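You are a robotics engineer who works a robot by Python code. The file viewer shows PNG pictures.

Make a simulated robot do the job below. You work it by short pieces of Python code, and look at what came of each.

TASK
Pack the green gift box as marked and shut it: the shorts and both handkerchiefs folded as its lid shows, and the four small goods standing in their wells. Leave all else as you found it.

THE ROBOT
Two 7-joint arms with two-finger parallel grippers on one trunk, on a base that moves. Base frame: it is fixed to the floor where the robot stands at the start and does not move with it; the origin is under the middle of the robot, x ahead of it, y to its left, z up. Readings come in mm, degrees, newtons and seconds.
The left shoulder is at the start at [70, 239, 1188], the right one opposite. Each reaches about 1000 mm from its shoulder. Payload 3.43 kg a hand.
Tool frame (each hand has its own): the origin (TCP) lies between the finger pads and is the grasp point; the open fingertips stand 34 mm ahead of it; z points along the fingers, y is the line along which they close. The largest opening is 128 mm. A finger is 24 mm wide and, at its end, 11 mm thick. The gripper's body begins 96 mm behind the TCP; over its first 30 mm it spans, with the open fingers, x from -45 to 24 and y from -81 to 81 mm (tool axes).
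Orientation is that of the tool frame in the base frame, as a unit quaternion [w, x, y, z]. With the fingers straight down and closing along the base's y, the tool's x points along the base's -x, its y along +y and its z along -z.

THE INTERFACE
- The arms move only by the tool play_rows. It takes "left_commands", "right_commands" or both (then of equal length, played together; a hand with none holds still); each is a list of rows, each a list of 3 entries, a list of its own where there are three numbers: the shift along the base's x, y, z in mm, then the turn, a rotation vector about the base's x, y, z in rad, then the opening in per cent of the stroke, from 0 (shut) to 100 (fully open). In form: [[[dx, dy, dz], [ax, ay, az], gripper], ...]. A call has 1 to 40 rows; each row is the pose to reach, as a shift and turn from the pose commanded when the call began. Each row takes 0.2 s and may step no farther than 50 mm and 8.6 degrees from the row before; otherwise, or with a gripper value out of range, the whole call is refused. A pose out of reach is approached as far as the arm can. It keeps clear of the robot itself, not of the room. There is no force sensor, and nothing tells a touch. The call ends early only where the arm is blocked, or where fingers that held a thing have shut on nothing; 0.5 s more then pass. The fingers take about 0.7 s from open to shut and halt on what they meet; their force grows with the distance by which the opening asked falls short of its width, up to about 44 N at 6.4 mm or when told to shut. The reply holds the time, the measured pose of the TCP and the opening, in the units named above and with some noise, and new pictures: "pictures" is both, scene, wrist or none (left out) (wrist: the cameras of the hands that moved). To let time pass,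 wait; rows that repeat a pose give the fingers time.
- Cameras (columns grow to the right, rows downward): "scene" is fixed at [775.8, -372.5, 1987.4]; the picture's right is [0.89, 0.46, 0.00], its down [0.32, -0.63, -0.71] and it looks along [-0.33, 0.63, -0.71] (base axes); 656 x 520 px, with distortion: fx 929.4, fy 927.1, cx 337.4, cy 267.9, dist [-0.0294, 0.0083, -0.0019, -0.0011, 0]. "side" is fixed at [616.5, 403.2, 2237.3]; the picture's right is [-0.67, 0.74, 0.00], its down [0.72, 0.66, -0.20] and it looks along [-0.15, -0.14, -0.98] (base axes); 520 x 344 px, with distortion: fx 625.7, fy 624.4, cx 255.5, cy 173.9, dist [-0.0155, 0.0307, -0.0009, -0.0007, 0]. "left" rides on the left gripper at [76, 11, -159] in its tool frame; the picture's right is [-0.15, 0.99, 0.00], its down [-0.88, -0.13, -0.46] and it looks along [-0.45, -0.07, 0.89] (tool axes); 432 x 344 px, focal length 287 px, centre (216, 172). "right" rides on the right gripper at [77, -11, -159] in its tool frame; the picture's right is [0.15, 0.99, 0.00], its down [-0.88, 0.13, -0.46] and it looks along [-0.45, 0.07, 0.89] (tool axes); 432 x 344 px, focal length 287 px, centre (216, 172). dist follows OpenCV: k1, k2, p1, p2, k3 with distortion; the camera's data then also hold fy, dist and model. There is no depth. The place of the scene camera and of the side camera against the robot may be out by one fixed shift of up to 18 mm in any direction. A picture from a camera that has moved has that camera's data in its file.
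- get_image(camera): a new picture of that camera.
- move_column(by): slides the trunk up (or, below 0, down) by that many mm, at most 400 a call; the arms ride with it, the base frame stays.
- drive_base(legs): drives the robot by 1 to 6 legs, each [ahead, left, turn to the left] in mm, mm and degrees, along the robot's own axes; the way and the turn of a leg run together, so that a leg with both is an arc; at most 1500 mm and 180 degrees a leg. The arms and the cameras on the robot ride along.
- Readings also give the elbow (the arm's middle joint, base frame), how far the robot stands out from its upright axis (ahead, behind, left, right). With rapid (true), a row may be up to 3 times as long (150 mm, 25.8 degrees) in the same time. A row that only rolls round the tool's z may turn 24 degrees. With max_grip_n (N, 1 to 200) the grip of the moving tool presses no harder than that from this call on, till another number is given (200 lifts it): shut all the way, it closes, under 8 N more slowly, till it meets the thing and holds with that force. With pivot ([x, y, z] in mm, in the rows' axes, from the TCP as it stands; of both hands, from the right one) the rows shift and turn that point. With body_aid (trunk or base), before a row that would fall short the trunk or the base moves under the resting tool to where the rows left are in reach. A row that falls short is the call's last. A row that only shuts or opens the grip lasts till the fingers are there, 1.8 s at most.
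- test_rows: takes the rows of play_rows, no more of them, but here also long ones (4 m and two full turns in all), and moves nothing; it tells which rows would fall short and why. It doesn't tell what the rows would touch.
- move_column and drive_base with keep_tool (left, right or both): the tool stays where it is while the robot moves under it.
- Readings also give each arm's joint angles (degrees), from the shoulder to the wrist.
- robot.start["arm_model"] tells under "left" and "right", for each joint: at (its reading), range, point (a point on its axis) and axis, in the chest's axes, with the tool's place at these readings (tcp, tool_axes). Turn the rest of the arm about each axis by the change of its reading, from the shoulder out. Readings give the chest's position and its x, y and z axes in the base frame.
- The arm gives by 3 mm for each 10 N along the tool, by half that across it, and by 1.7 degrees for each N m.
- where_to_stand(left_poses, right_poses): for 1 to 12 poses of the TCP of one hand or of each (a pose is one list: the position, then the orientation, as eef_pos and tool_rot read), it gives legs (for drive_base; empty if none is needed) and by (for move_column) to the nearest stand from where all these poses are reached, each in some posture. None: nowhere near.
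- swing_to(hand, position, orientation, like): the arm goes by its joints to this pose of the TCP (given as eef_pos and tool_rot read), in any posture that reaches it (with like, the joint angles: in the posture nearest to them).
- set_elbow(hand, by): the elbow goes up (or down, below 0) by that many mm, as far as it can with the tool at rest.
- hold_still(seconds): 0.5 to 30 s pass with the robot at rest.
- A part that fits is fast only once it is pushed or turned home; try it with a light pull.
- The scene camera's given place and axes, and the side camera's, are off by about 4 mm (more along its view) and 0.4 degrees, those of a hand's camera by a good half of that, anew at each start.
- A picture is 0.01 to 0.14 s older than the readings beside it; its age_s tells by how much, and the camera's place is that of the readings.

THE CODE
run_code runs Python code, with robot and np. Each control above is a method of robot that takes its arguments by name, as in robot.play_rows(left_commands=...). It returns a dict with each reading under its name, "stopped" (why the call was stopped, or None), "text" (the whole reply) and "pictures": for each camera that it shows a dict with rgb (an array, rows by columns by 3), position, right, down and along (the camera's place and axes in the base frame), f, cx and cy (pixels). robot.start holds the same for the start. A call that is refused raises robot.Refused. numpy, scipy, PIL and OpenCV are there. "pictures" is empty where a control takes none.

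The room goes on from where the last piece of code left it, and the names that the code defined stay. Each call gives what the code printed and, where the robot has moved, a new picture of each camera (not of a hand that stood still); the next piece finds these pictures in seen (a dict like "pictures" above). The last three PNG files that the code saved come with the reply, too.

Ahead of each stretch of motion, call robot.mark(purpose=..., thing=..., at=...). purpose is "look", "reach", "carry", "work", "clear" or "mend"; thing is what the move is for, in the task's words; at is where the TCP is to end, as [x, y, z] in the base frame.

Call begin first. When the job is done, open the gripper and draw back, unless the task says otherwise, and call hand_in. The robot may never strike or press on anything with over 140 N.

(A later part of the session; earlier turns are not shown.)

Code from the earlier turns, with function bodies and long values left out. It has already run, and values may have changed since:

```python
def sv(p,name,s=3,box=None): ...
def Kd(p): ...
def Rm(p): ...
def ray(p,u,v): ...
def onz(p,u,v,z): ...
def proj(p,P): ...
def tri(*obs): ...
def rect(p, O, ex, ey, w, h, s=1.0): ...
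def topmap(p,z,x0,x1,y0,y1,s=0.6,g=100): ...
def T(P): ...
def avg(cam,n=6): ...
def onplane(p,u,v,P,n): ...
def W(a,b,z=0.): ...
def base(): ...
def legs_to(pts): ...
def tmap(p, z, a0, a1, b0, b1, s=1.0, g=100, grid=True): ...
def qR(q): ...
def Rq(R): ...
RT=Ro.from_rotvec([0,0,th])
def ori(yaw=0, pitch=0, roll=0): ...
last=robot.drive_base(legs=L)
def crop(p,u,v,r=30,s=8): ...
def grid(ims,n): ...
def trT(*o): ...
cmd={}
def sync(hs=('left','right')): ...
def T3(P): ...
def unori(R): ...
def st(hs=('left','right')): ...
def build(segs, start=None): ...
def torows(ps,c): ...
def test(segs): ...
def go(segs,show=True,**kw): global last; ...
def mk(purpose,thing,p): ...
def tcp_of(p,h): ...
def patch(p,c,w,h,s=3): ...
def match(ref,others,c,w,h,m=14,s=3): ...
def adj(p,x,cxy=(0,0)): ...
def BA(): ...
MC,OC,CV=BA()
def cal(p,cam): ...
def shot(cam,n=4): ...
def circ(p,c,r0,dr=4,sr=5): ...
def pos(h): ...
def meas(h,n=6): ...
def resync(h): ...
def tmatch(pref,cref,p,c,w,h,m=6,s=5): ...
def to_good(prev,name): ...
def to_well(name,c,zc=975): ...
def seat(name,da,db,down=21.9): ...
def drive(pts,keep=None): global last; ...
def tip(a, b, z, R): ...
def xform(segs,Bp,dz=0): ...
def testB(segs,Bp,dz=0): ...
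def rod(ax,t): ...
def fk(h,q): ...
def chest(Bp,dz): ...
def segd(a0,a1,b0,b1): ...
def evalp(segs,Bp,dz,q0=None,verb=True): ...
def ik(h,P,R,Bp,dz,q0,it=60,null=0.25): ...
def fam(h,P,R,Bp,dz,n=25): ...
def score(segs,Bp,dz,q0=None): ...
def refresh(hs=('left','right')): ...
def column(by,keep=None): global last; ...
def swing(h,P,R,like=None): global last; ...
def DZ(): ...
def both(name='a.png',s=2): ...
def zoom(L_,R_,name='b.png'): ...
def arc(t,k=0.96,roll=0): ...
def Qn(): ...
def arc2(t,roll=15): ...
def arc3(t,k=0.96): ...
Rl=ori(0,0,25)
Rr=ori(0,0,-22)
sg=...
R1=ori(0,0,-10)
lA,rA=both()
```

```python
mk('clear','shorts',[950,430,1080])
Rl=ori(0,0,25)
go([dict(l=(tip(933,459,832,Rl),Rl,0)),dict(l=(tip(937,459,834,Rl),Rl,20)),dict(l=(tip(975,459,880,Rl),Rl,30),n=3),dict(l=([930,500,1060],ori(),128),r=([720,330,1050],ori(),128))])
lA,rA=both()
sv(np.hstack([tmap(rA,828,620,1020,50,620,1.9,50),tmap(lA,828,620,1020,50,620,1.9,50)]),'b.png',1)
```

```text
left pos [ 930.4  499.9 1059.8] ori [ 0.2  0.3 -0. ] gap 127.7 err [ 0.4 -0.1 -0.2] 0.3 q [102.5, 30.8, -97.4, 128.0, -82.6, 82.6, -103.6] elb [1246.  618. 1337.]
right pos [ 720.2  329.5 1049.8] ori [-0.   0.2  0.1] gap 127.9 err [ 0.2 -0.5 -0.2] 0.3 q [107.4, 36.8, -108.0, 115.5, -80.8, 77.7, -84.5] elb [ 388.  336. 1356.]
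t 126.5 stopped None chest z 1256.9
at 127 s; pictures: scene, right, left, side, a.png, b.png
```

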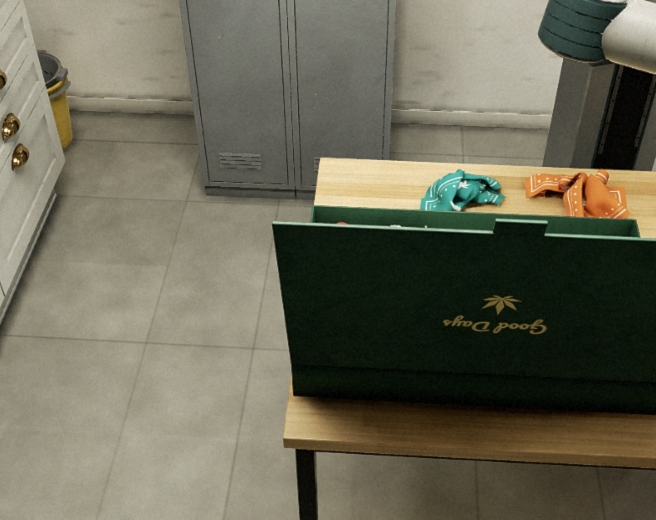

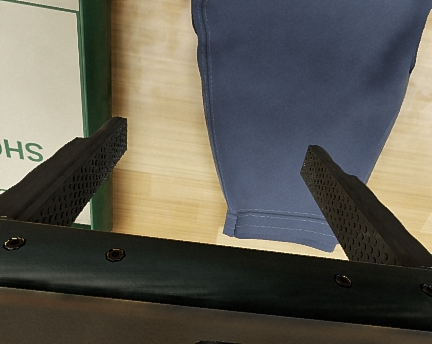

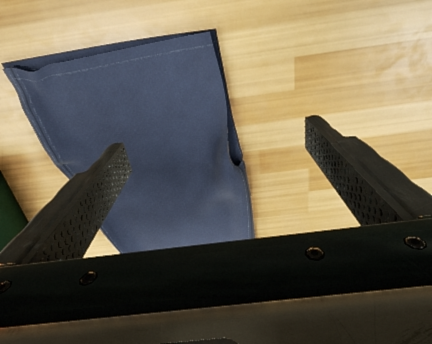

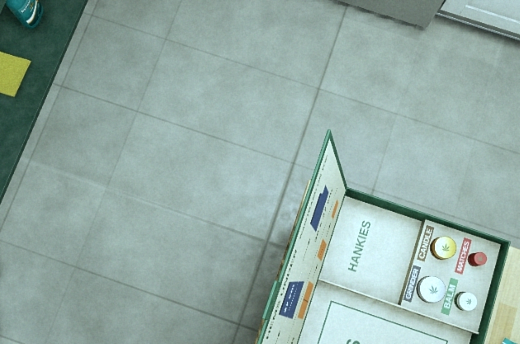

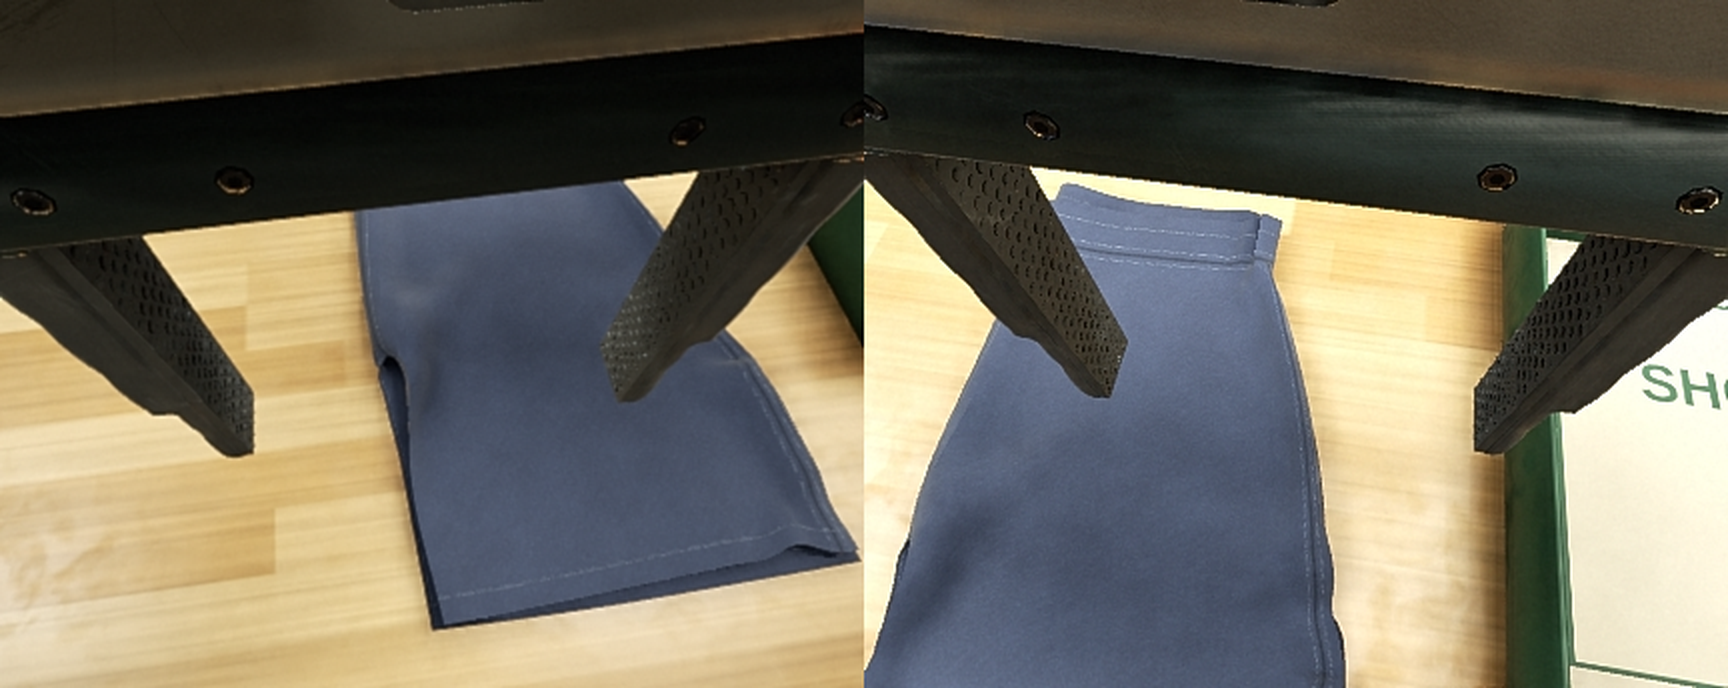

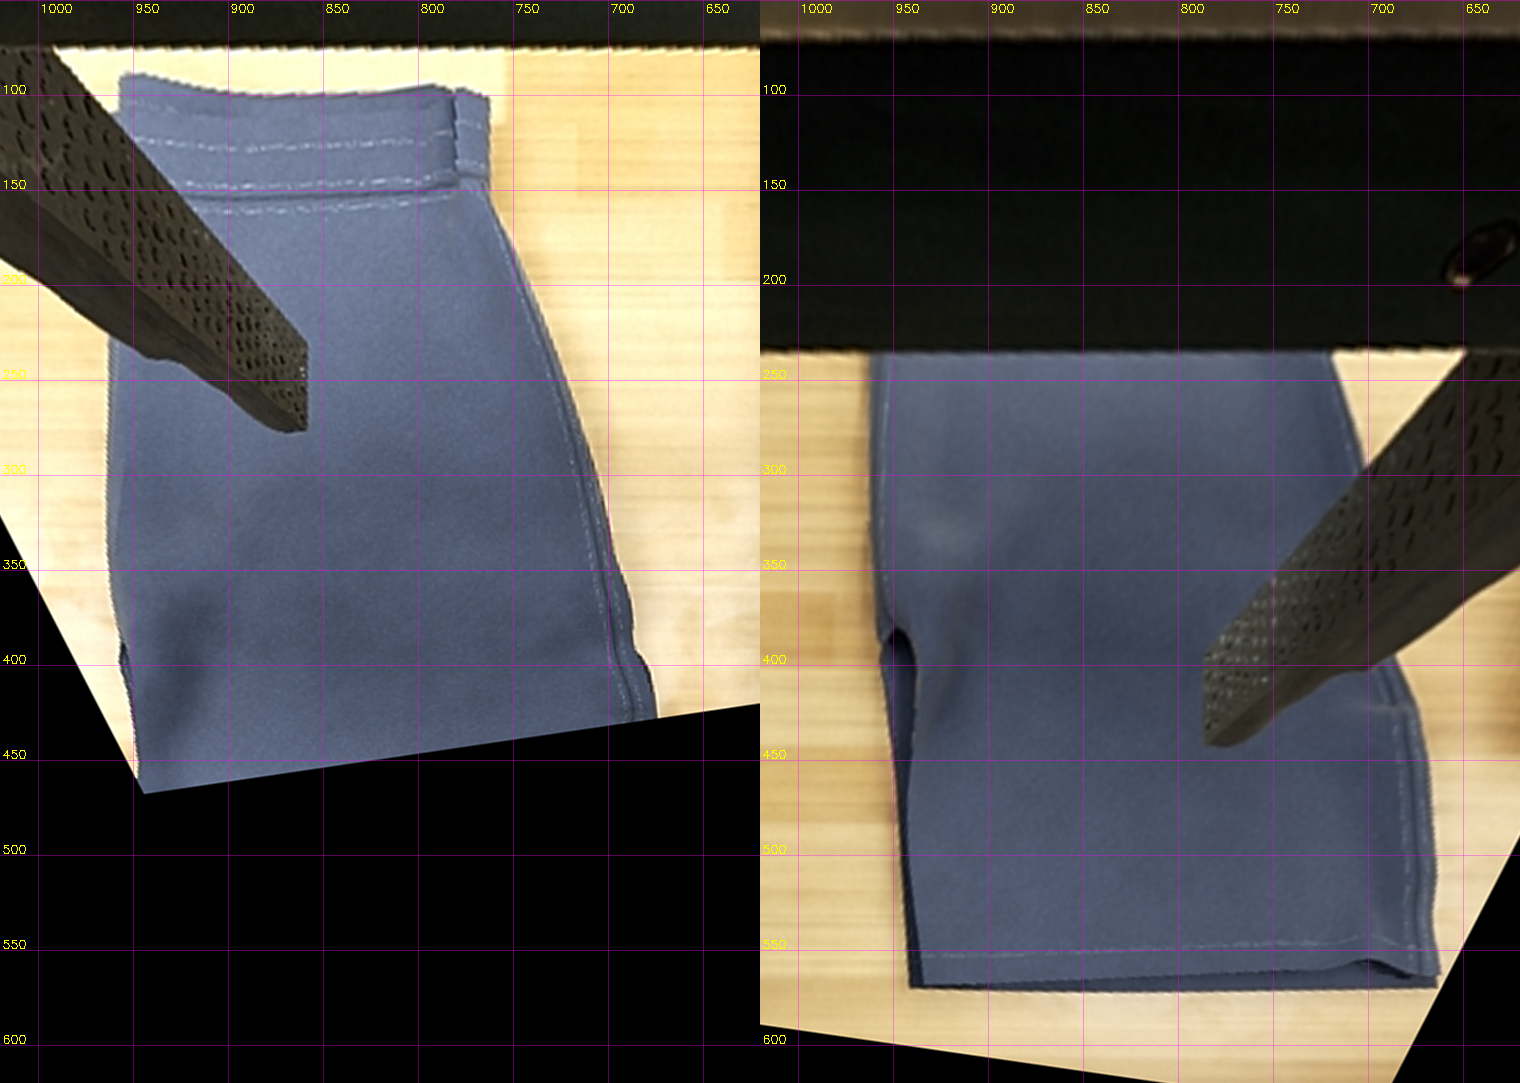

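```python
sv(tmap(CV['l1'],824,0,620,40,480,2,20),'b.png',1)
def pose_in(I,R,s,g):
    # TCP so that the tip of the pad of the finger on side s (tool y) is at I, with gap g
    y=RT.inv().apply(R.apply([0,1,0])); m=np.array(I,float)-s*g/2*y
    return (tip(*m,R),R,g)
Rl=ori(0,0,6);Rr=ori(0,0,-6)
IL=np.array([935,352,823.8]);IR=np.array([724,352,823.8])
def up(p,dz): return (p[0]+[0,0,dz],p[1],p[2])
pl=pose_in(IL,Rl,-1,42);pr=pose_in(IR,Rr,1,44)
sg=[dict(l=up(pl,55),r=up(pr,55)),dict(l=up(pl,14),r=up(pr,14),v=22),dict(l=pl,r=pr,v=7)]
test(sg)
mk('reach','shorts',pl[0])
go(sg)
lA,rA=shot('left',1),shot('right',1); zoom(lA,rA,'a.png')
```

```text
9 rows: every row is in reach
left pos [958.6 352.4 857.1] ori [-0.  -0.2  6.2] gap 41.4 err [-0.8  0.4  1.7] 0.3 q [82.2, 24.4, -104.0, 93.4, -94.4, 68.7, -130.1] elb [1212.  583. 1195.]
right pos [697.7 351.2 857.1] ori [-0.   0.3 -5.7] gap 43.9 err [-0.9 -0.8  1.8] 0.4 q [89.0, 40.0, -116.8, 117.6, -106.0, 60.8, -78.5] elb [ 368.  331. 1237.]
t 128.7 stopped None chest z 1257.3
at 129 s; pictures: scene, right, left, side, b.png, a.png
```

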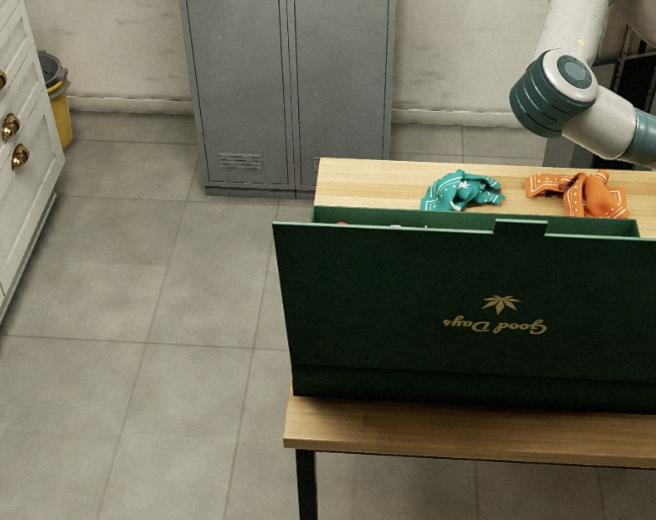

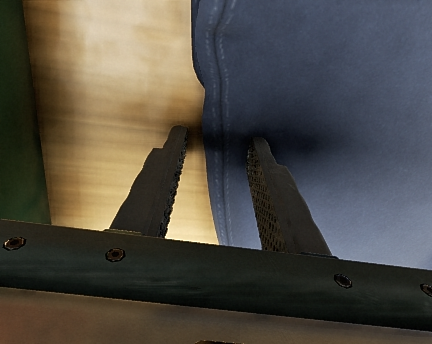

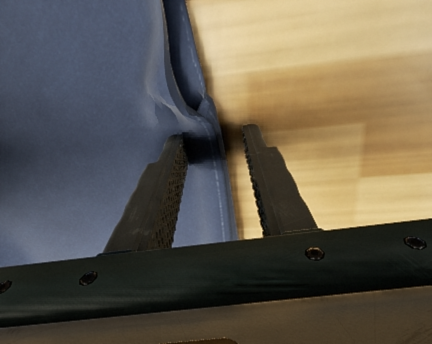

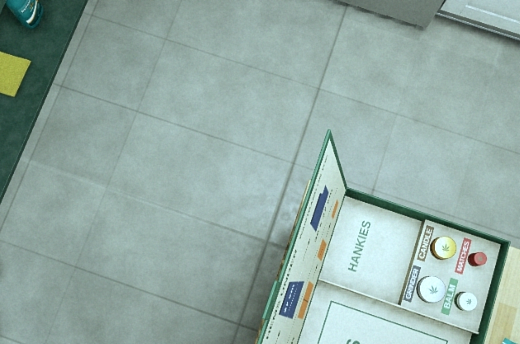

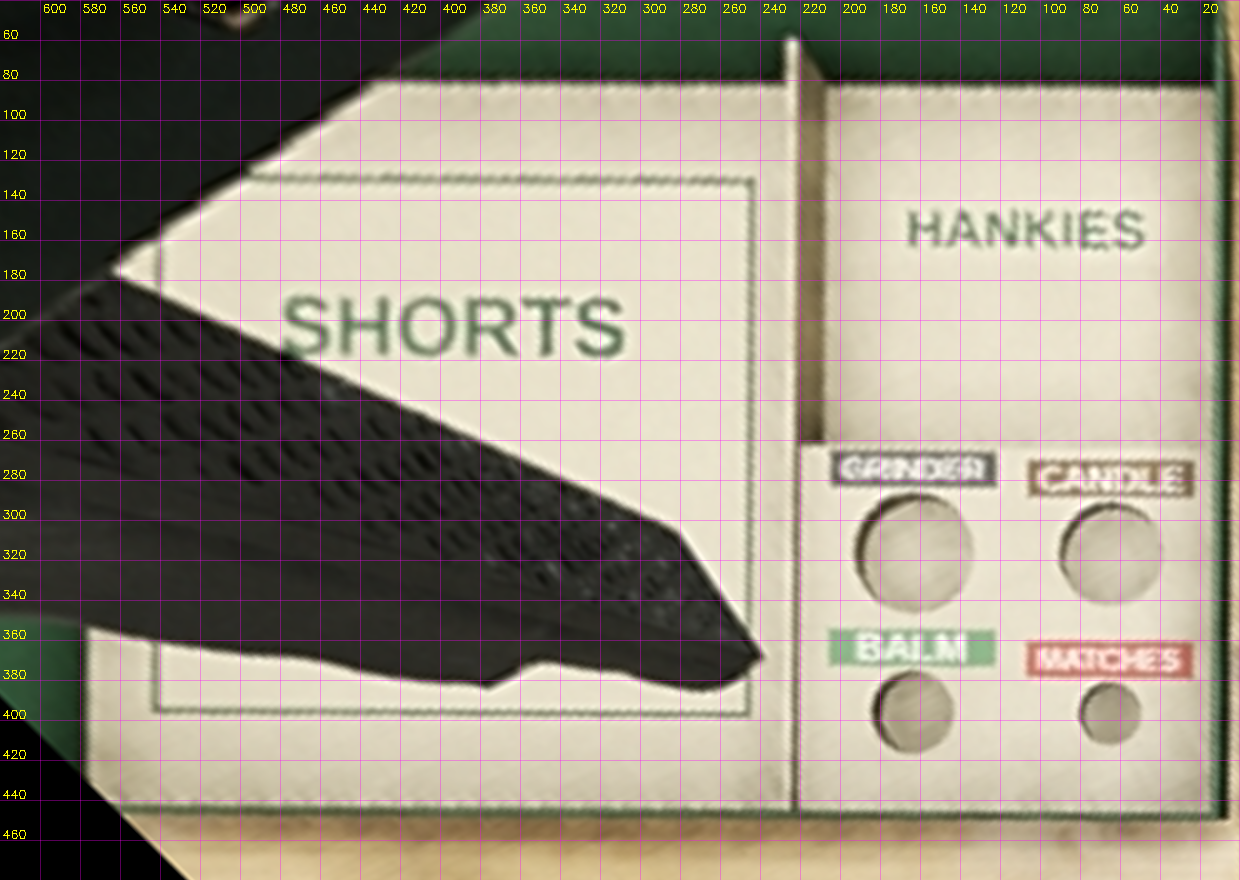

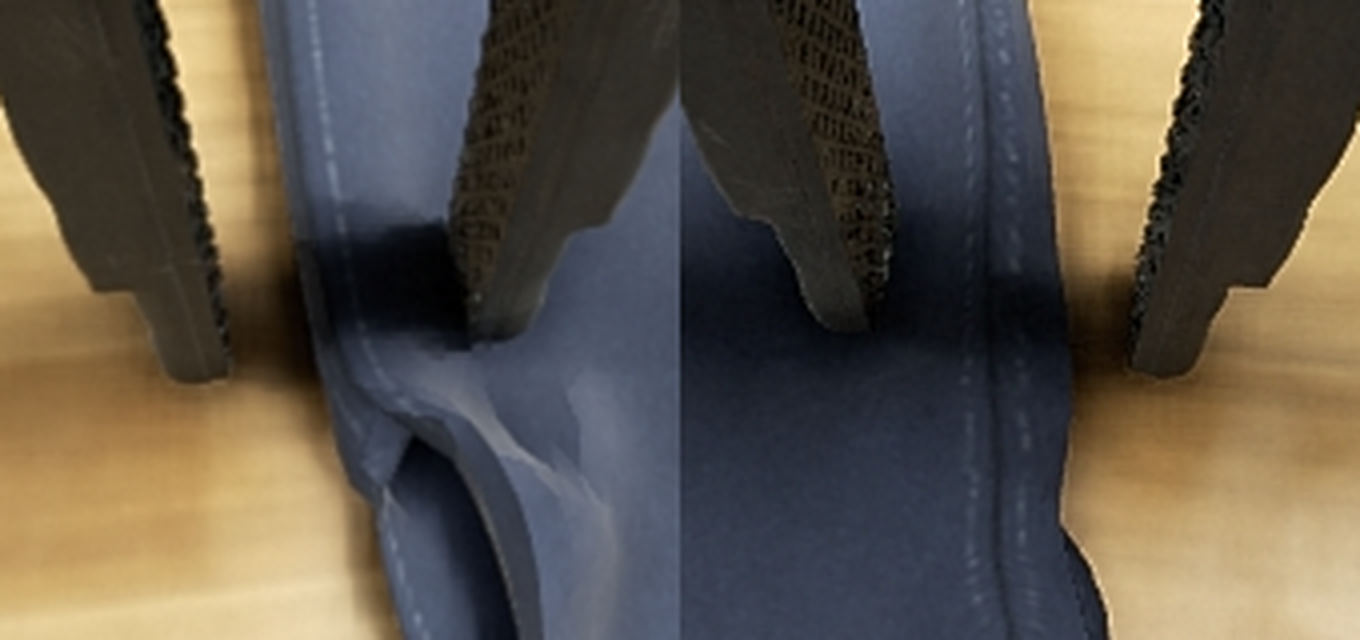

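```python
mk('work','shorts',pose_in(IL,Rl,-1,6)[0])
a1=pose_in(IL,Rl,-1,8);b1=pose_in(IR,Rr,1,8);a2=pose_in(IL,Rl,-1,5);b2=pose_in(IR,Rr,1,5)
go([dict(l=a1,r=b1,n=4),dict(l=(a2[0],Rl,0),r=(b2[0],Rr,0))])
lA,rA=shot('left',1),shot('right',1); zoom(lA,rA,'a.png')
```

```text
left pos [941.2 351.9 857.9] ori [ 0.2 -0.   6. ] gap 3.5 err [ 0.2 -0.1  0.5] 0.2 q [82.1, 22.7, -103.9, 93.6, -95.0, 68.9, -128.0] elb [1203.  575. 1194.]
right pos [717.  351.7 860.2] ori [ 0.2  0.1 -6.1] gap 3.7 err [-0.9 -0.3  2.8] 0.2 q [88.8, 37.8, -115.7, 116.2, -105.1, 61.0, -78.0] elb [ 384.  326. 1236.]
t 130.3 stopped None chest z 1257.1
at 130 s; pictures: scene, right, left, side, a.png
```

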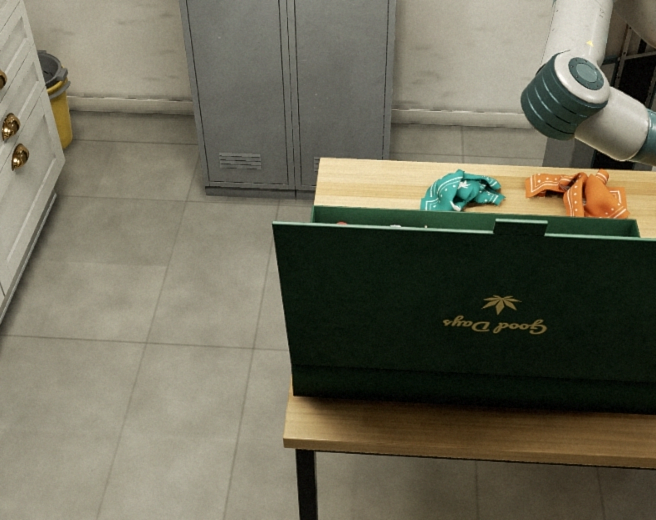

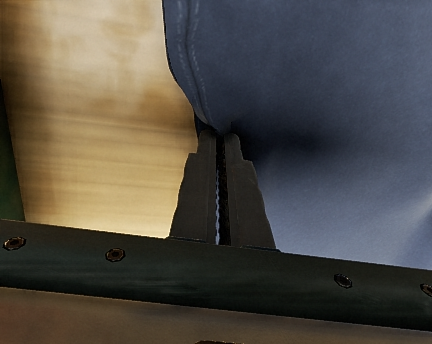

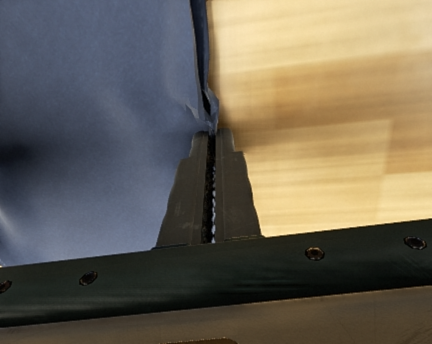

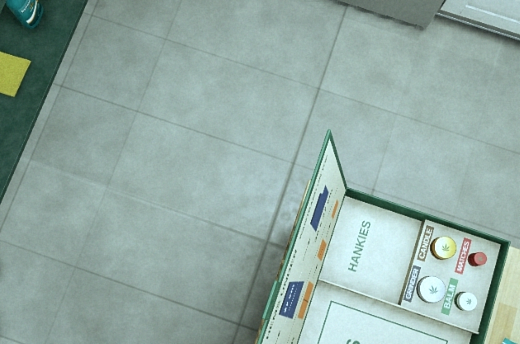

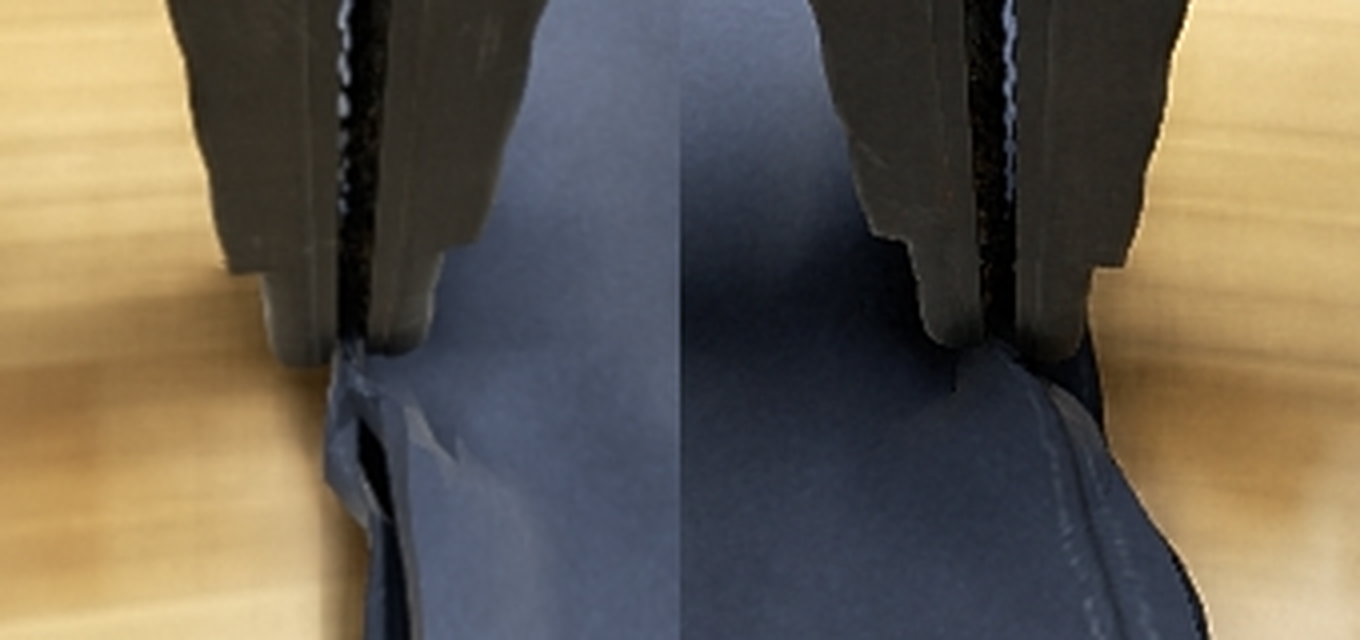

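```python
mk('carry','shorts',cmd['left'][0]+[0,0,35])
go([dict(l=(tip(937,352,860,ori()),ori(),0),r=(tip(722,352,860,ori()),ori(),0),v=18)])
lA,rA=both(); zoom(lA,rA,'b.png')
```

```text
left pos [936.3 351.8 893.3] ori [ 0.1  0.1 -0.1] gap 2.8 err [-0.7 -0.2 -0.7] 0.2 q [86.5, 20.3, -104.6, 96.3, -95.5, 74.6, -122.6] elb [1190.  560. 1224.]
right pos [721.1 351.2 893.4] ori [0.1 0.3 0.3] gap 3.0 err [-0.9 -0.8 -0.6] 0.5 q [92.9, 34.1, -114.9, 116.0, -99.0, 68.5, -77.0] elb [ 411.  320. 1262.]
t 131.4 stopped None chest z 1257.0
at 131 s; pictures: scene, right, left, side, a.png, b.png
```

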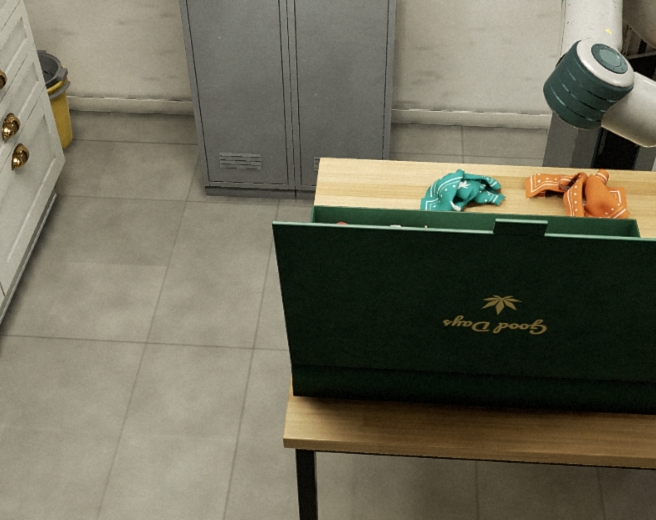

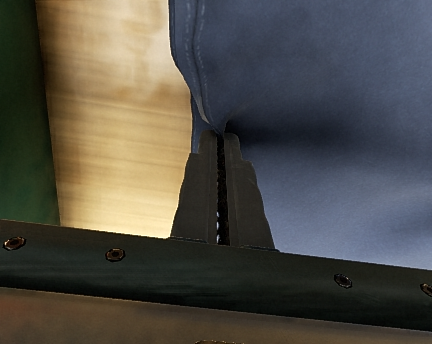

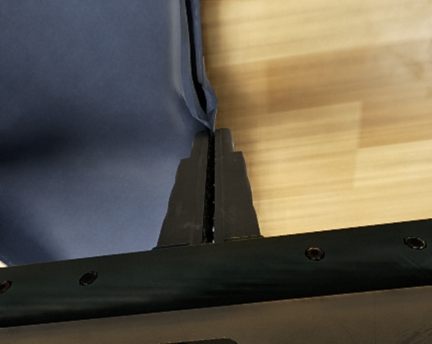

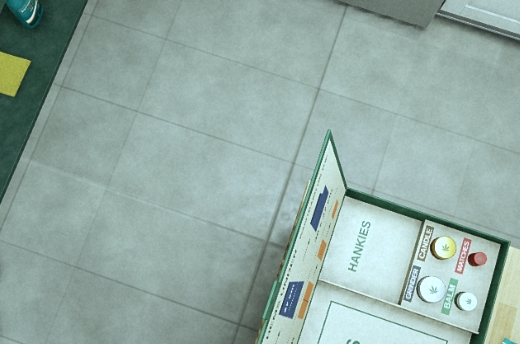

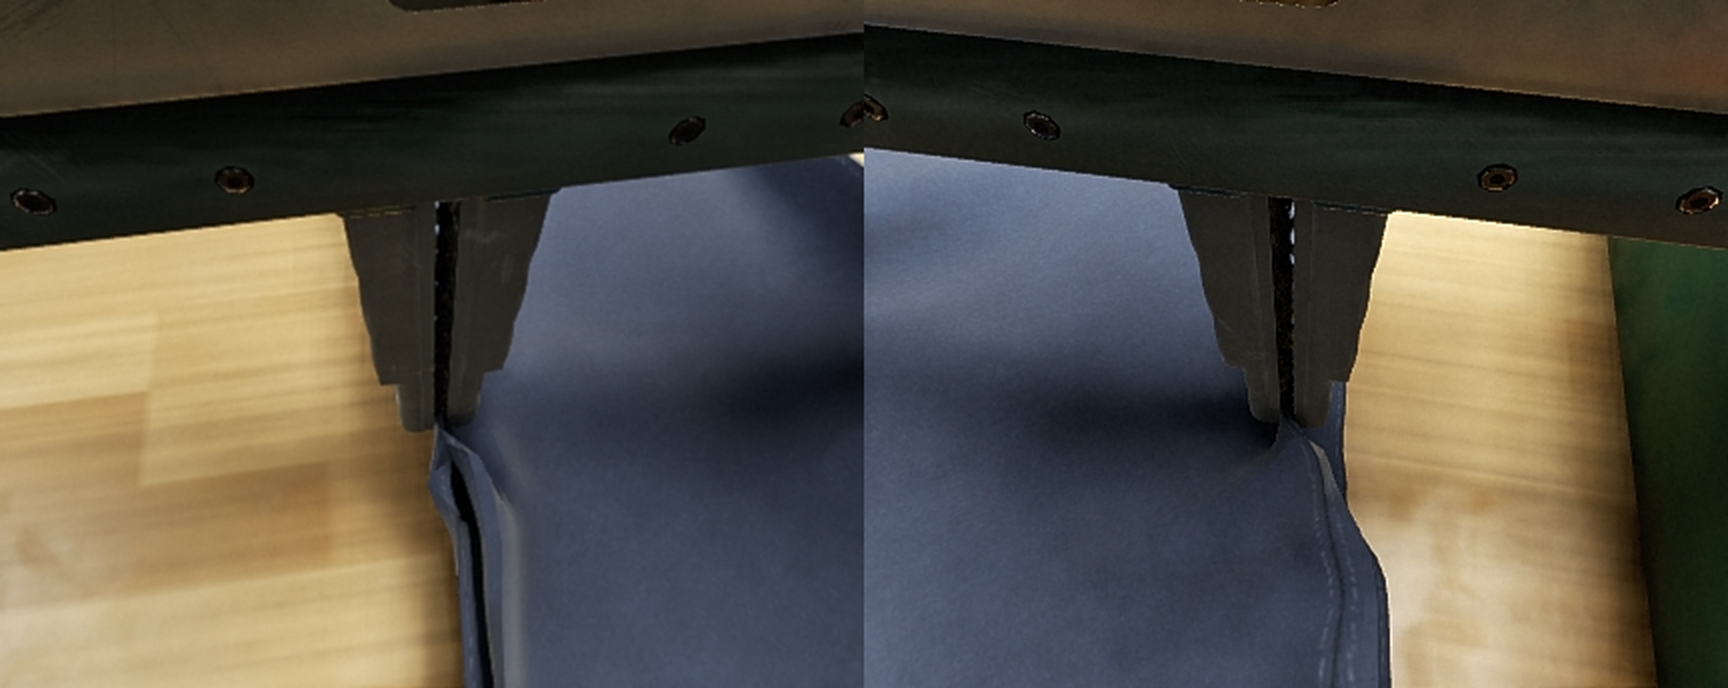

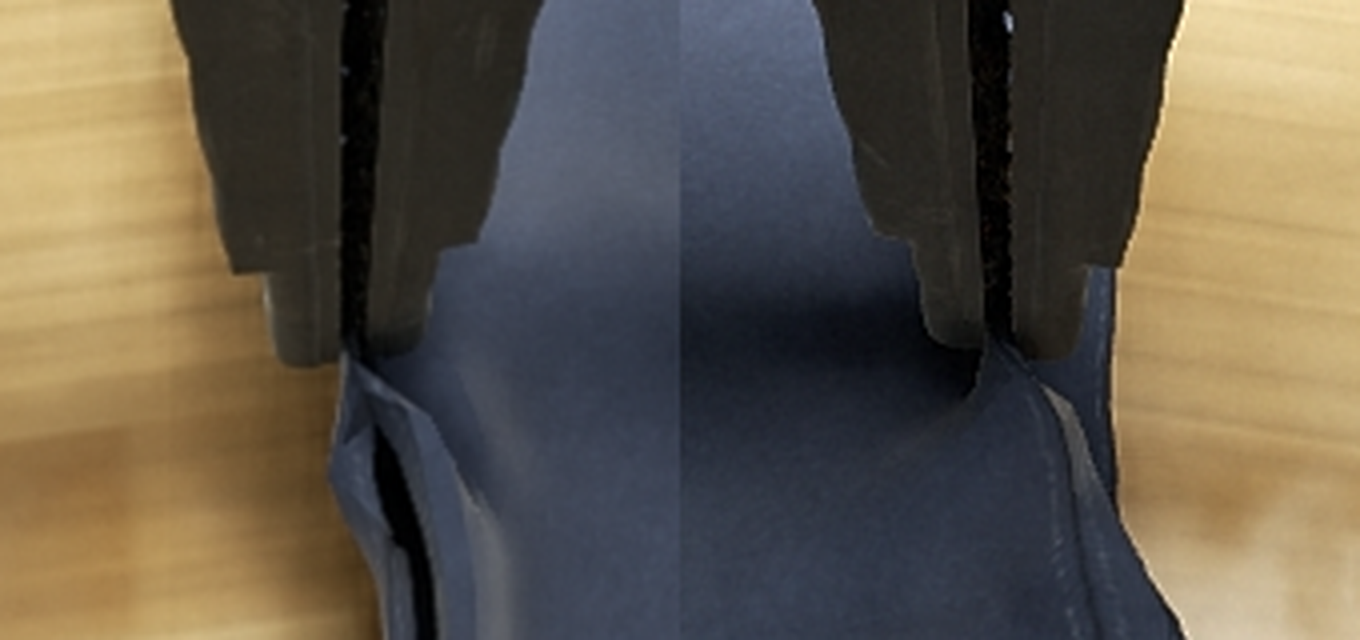

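```python
print('lower edge',[T3(onz(rA,u,v,822)).round() for u,v in [(191,110),(191,125),(192,145)]])
mk('mend','shorts',[712,352,858])
R5=ori(0,0,-5)
IR=np.array([740,352,823.3])
go([dict(l=(tip(936,352,832,ori()),ori(),0),r=(tip(720,352,828,ori(0,0,-8)),ori(0,0,-8),0),v=18),
    dict(r=pose_in([722,352,829],ori(0,0,-8),1,30),n=2),
    dict(r=pose_in([732,352,845],R5,1,58),n=2),
    dict(r=pose_in([740,352,838],R5,1,60),n=1),
    dict(r=pose_in(IR,R5,1,60),v=8)])
lA,rA=shot('left',1),shot('right',1); zoom(lA,rA,'b.png')
sv(tmap(rA,824,650,790,280,440,5,20),'a.png',1)
```

```text
lower edge [array([697., 365., 822.]), array([698., 352., 822.]), array([701., 334., 822.])]
left pos [934.6 351.6 867. ] ori [ 0.1  0.1 -0.1] gap 2.8 err [-1.4 -0.4  1. ] 0.2 q [84.3, 19.5, -105.8, 94.5, -97.3, 72.7, -123.0] elb [1184.  558. 1208.]
right pos [706.1 351.4 857.2] ori [ 0.2  0.4 -4.8] gap 58.4 err [-1.  -0.6  2.6] 0.5 q [88.7, 38.3, -116.3, 116.7, -105.6, 61.9, -78.0] elb [ 380.  327. 1236.]
t 133.7 stopped None chest z 1257.9
at 134 s; pictures: scene, right, left, side, b.png, a.png
```

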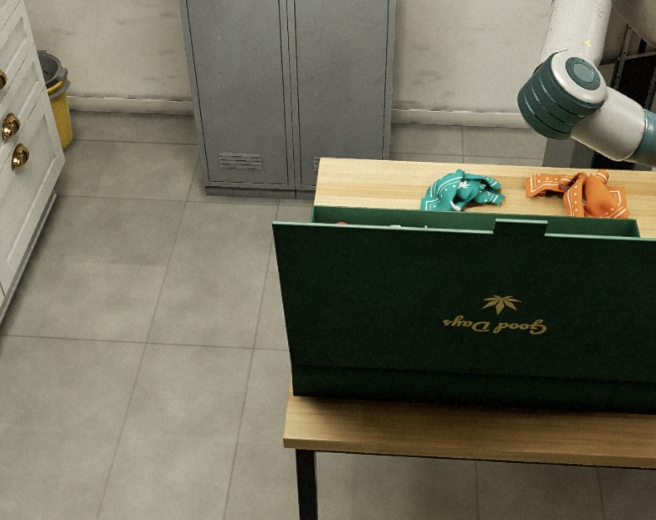

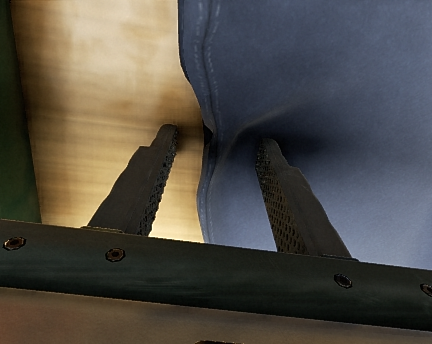

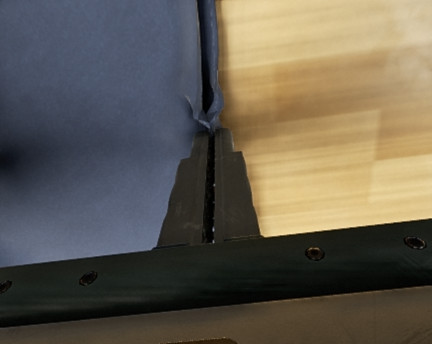

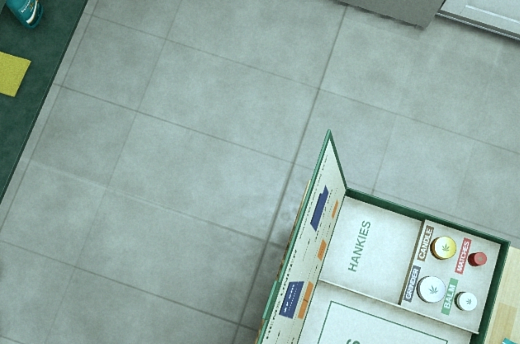

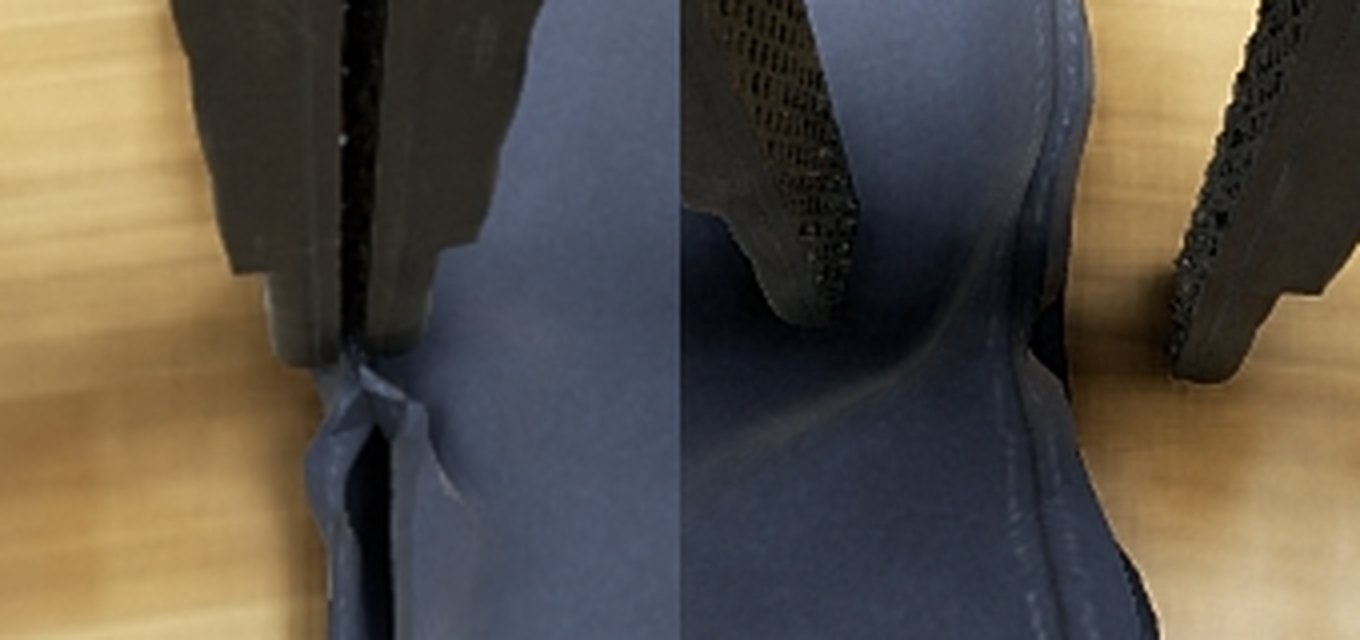

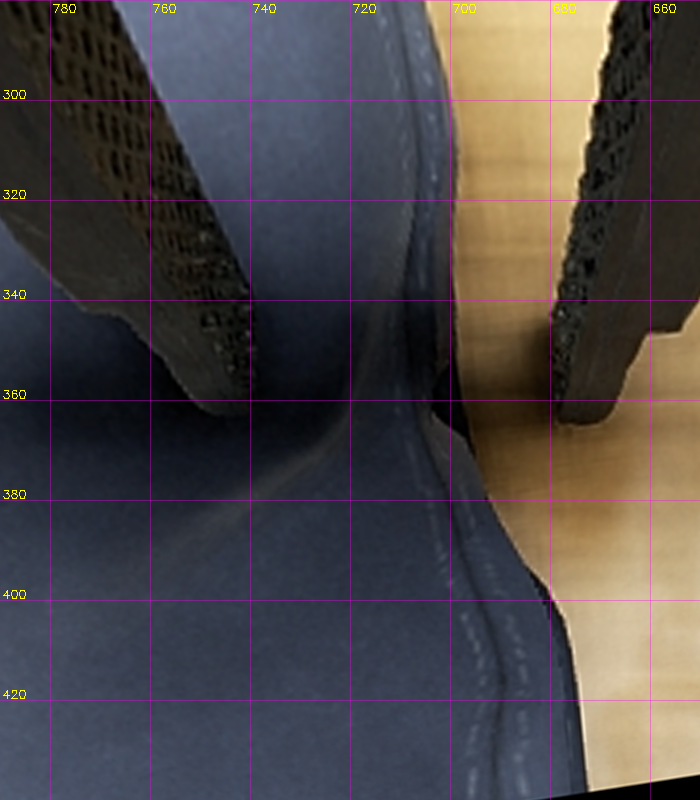

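```python
IR=np.array([740,352,822.6])
mk('mend','shorts',pose_in(IR,R5,1,6)[0])
sg=[dict(r=pose_in(IR,ori(0,0,-r),1,g)) for g,r in [(48,5.5),(38,6.5),(29,8),(21,9.5),(14,10),(8,10)]]
p_=pose_in(IR,ori(0,0,-10),1,7); sg.append(dict(r=(p_[0],p_[1],0)))
go(sg)
lA,rA=shot('left',1),shot('right',1); zoom(lA,rA,'b.png')
mk('carry','shorts',[737,352,900])
go([dict(l=(tip(937,352,866,ori()),ori(),0),r=(tip(737,352,866,ori()),ori(),0),v=18)])
lA,rA=both()
```

```text
right pos [729.  351.2 856.9] ori [-0.3  0.2 -9.7] gap 9.0 err [-1.7 -0.8  1.4] 0.4 q [87.1, 38.3, -114.3, 116.1, -107.0, 58.4, -77.5] elb [ 380.  328. 1227.]
t 140.3 stopped None chest z 1257.8
left pos [936.2 351.6 899.9] ori [ 0.1  0.1 -0.1] gap 2.8 err [-0.8 -0.4 -0.1] 0.2 q [87.0, 20.4, -104.3, 96.5, -95.1, 75.0, -122.6] elb [1190.  560. 1228.]
right pos [736.8 351.2 899.7] ori [-0.   0.3  0.4] gap 5.3 err [-0.2 -0.8 -0.3] 0.5 q [92.8, 32.3, -113.6, 114.6, -97.8, 69.3, -76.7] elb [ 425.  318. 1263.]
t 141.6 stopped None chest z 1257.7
at 142 s; pictures: scene, right, left, side, b.png, a.png
```

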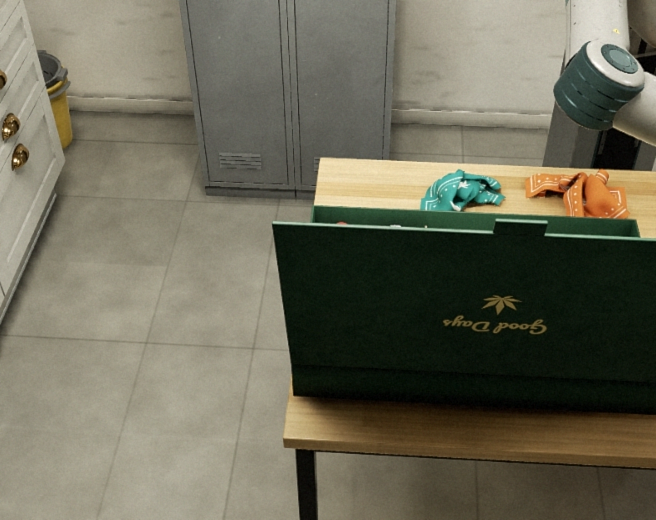

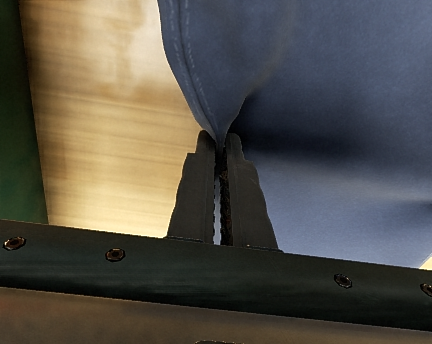

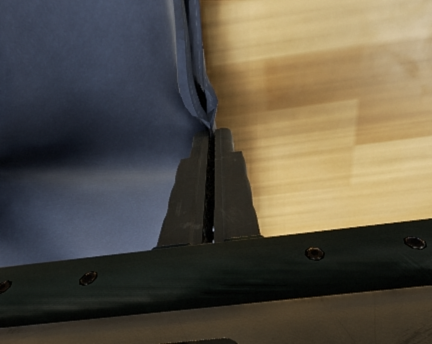

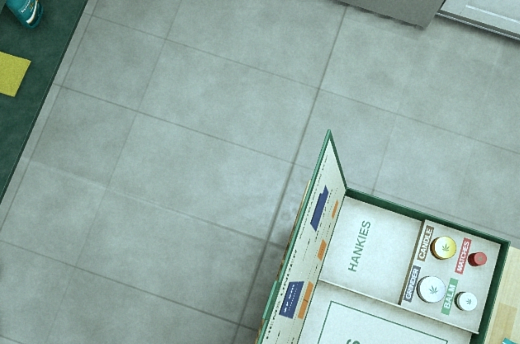

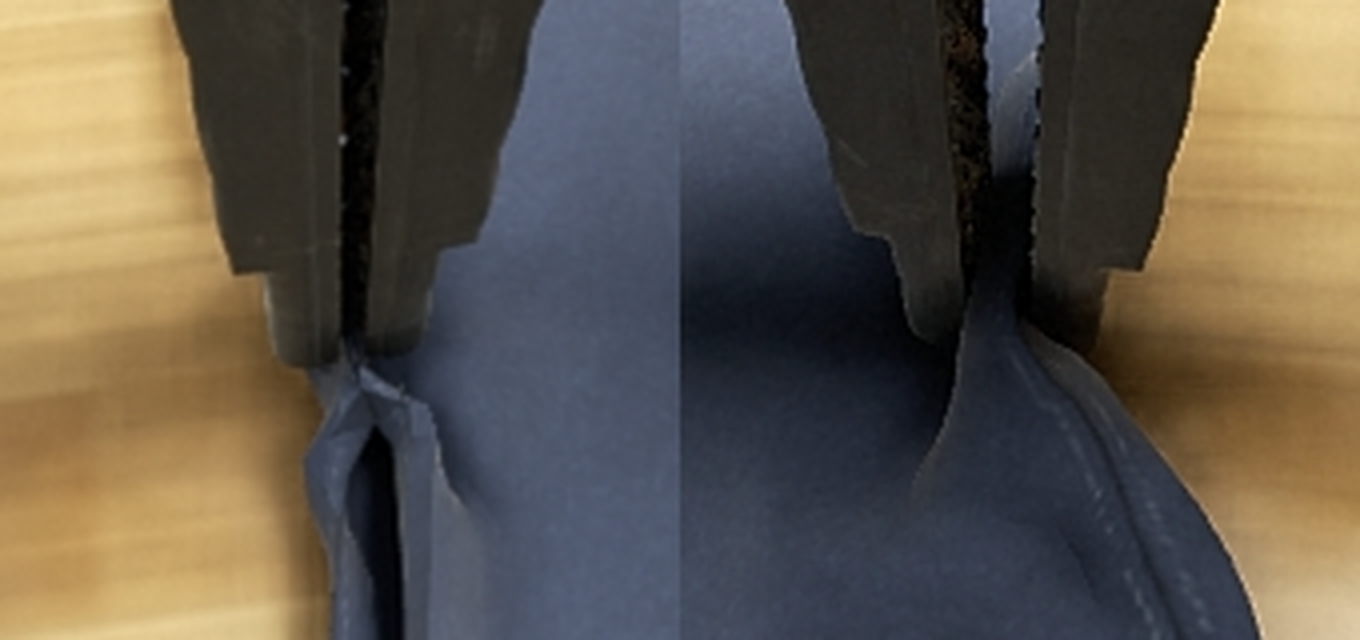

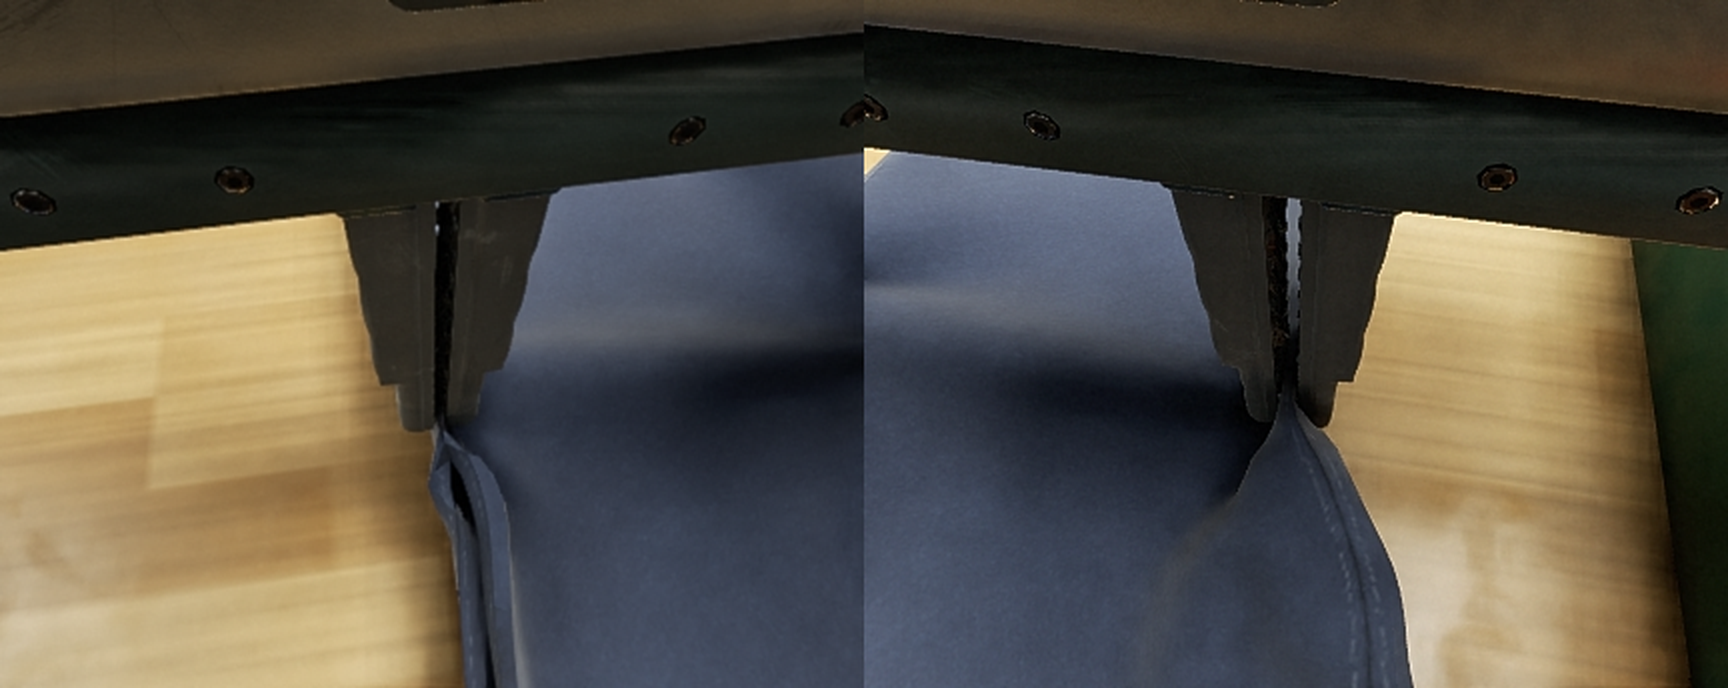

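```python
def pair(c,w,yaw=0,pitch=0,roll=0,g=0,**k):
    u=np.array([np.cos(np.radians(yaw)),np.sin(np.radians(yaw)),0]); c=np.array(c,float)
    Rl=ori(yaw,pitch,roll);Rr=ori(yaw,pitch,-roll)
    return dict(l=(tip(*(c+u*w/2),Rl),Rl,g),r=(tip(*(c-u*w/2),Rr),Rr,g),**k)
sg=[pair([837,352,1090],201,v=30),pair([845,365,1150],201,8,v=30),pair([868,395,1205],201,20,v=30,w=5)]
test(sg)
mk('carry','shorts',sg[-1]['l'][0])
go(sg)
lA,rA=both()
```

```text
Traceback (most recent call last):
  File "code61", line 6, in <module>
    sg=[pair([837,352,1090],201,v=30),pair([845,365,1150],201,8,v=30),pair([868,395,1205],201,20,v=30,w=5)]
                                                                      ~~~~^^^^^^^^^^^^^^^^^^^^^^^^^^^^^^^^
TypeError: pair() got multiple values for argument 'w'
at 142 s; pictures: none, as the robot has not moved
```

```python
def pair(c,d,yaw=0,pitch=0,roll=0,g=0,**k):
    u=np.array([np.cos(np.radians(yaw)),np.sin(np.radians(yaw)),0]); c=np.array(c,float)
    Rl=ori(yaw,pitch,roll);Rr=ori(yaw,pitch,-roll)
    return dict(l=(tip(*(c+u*d/2),Rl),Rl,g),r=(tip(*(c-u*d/2),Rr),Rr,g),**k)
sg=[pair([837,352,1090],201,v=30),pair([845,365,1150],201,8,v=30),pair([868,395,1205],201,20,v=30,w=5)]
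r=test(sg)
if 'every row' in r['text']:
    mk('carry','shorts',sg[-1]['l'][0])
    go(sg)
lA,rA=both()
```

```text
14 rows: every row is in reach
left pos [ 962.9  429.9 1238.9] ori [20.1  0.5  0.2] gap 2.8 err [ 0.5  0.5 -0.1] 0.5 q [116.5, 29.3, -90.5, 105.6, -64.9, 95.3, -102.4] elb [1227.  640. 1430.]
right pos [ 773.9  361.1 1239.1] ori [19.8  0.4  0.4] gap 5.3 err [0.3 0.5 0.1] 0.7 q [119.3, 28.9, -94.4, 105.4, -63.4, 93.0, -103.7] elb [ 436.  360. 1446.]
t 145.0 stopped None chest z 1256.2
at 145 s; pictures: scene, right, left, side, a.png
```

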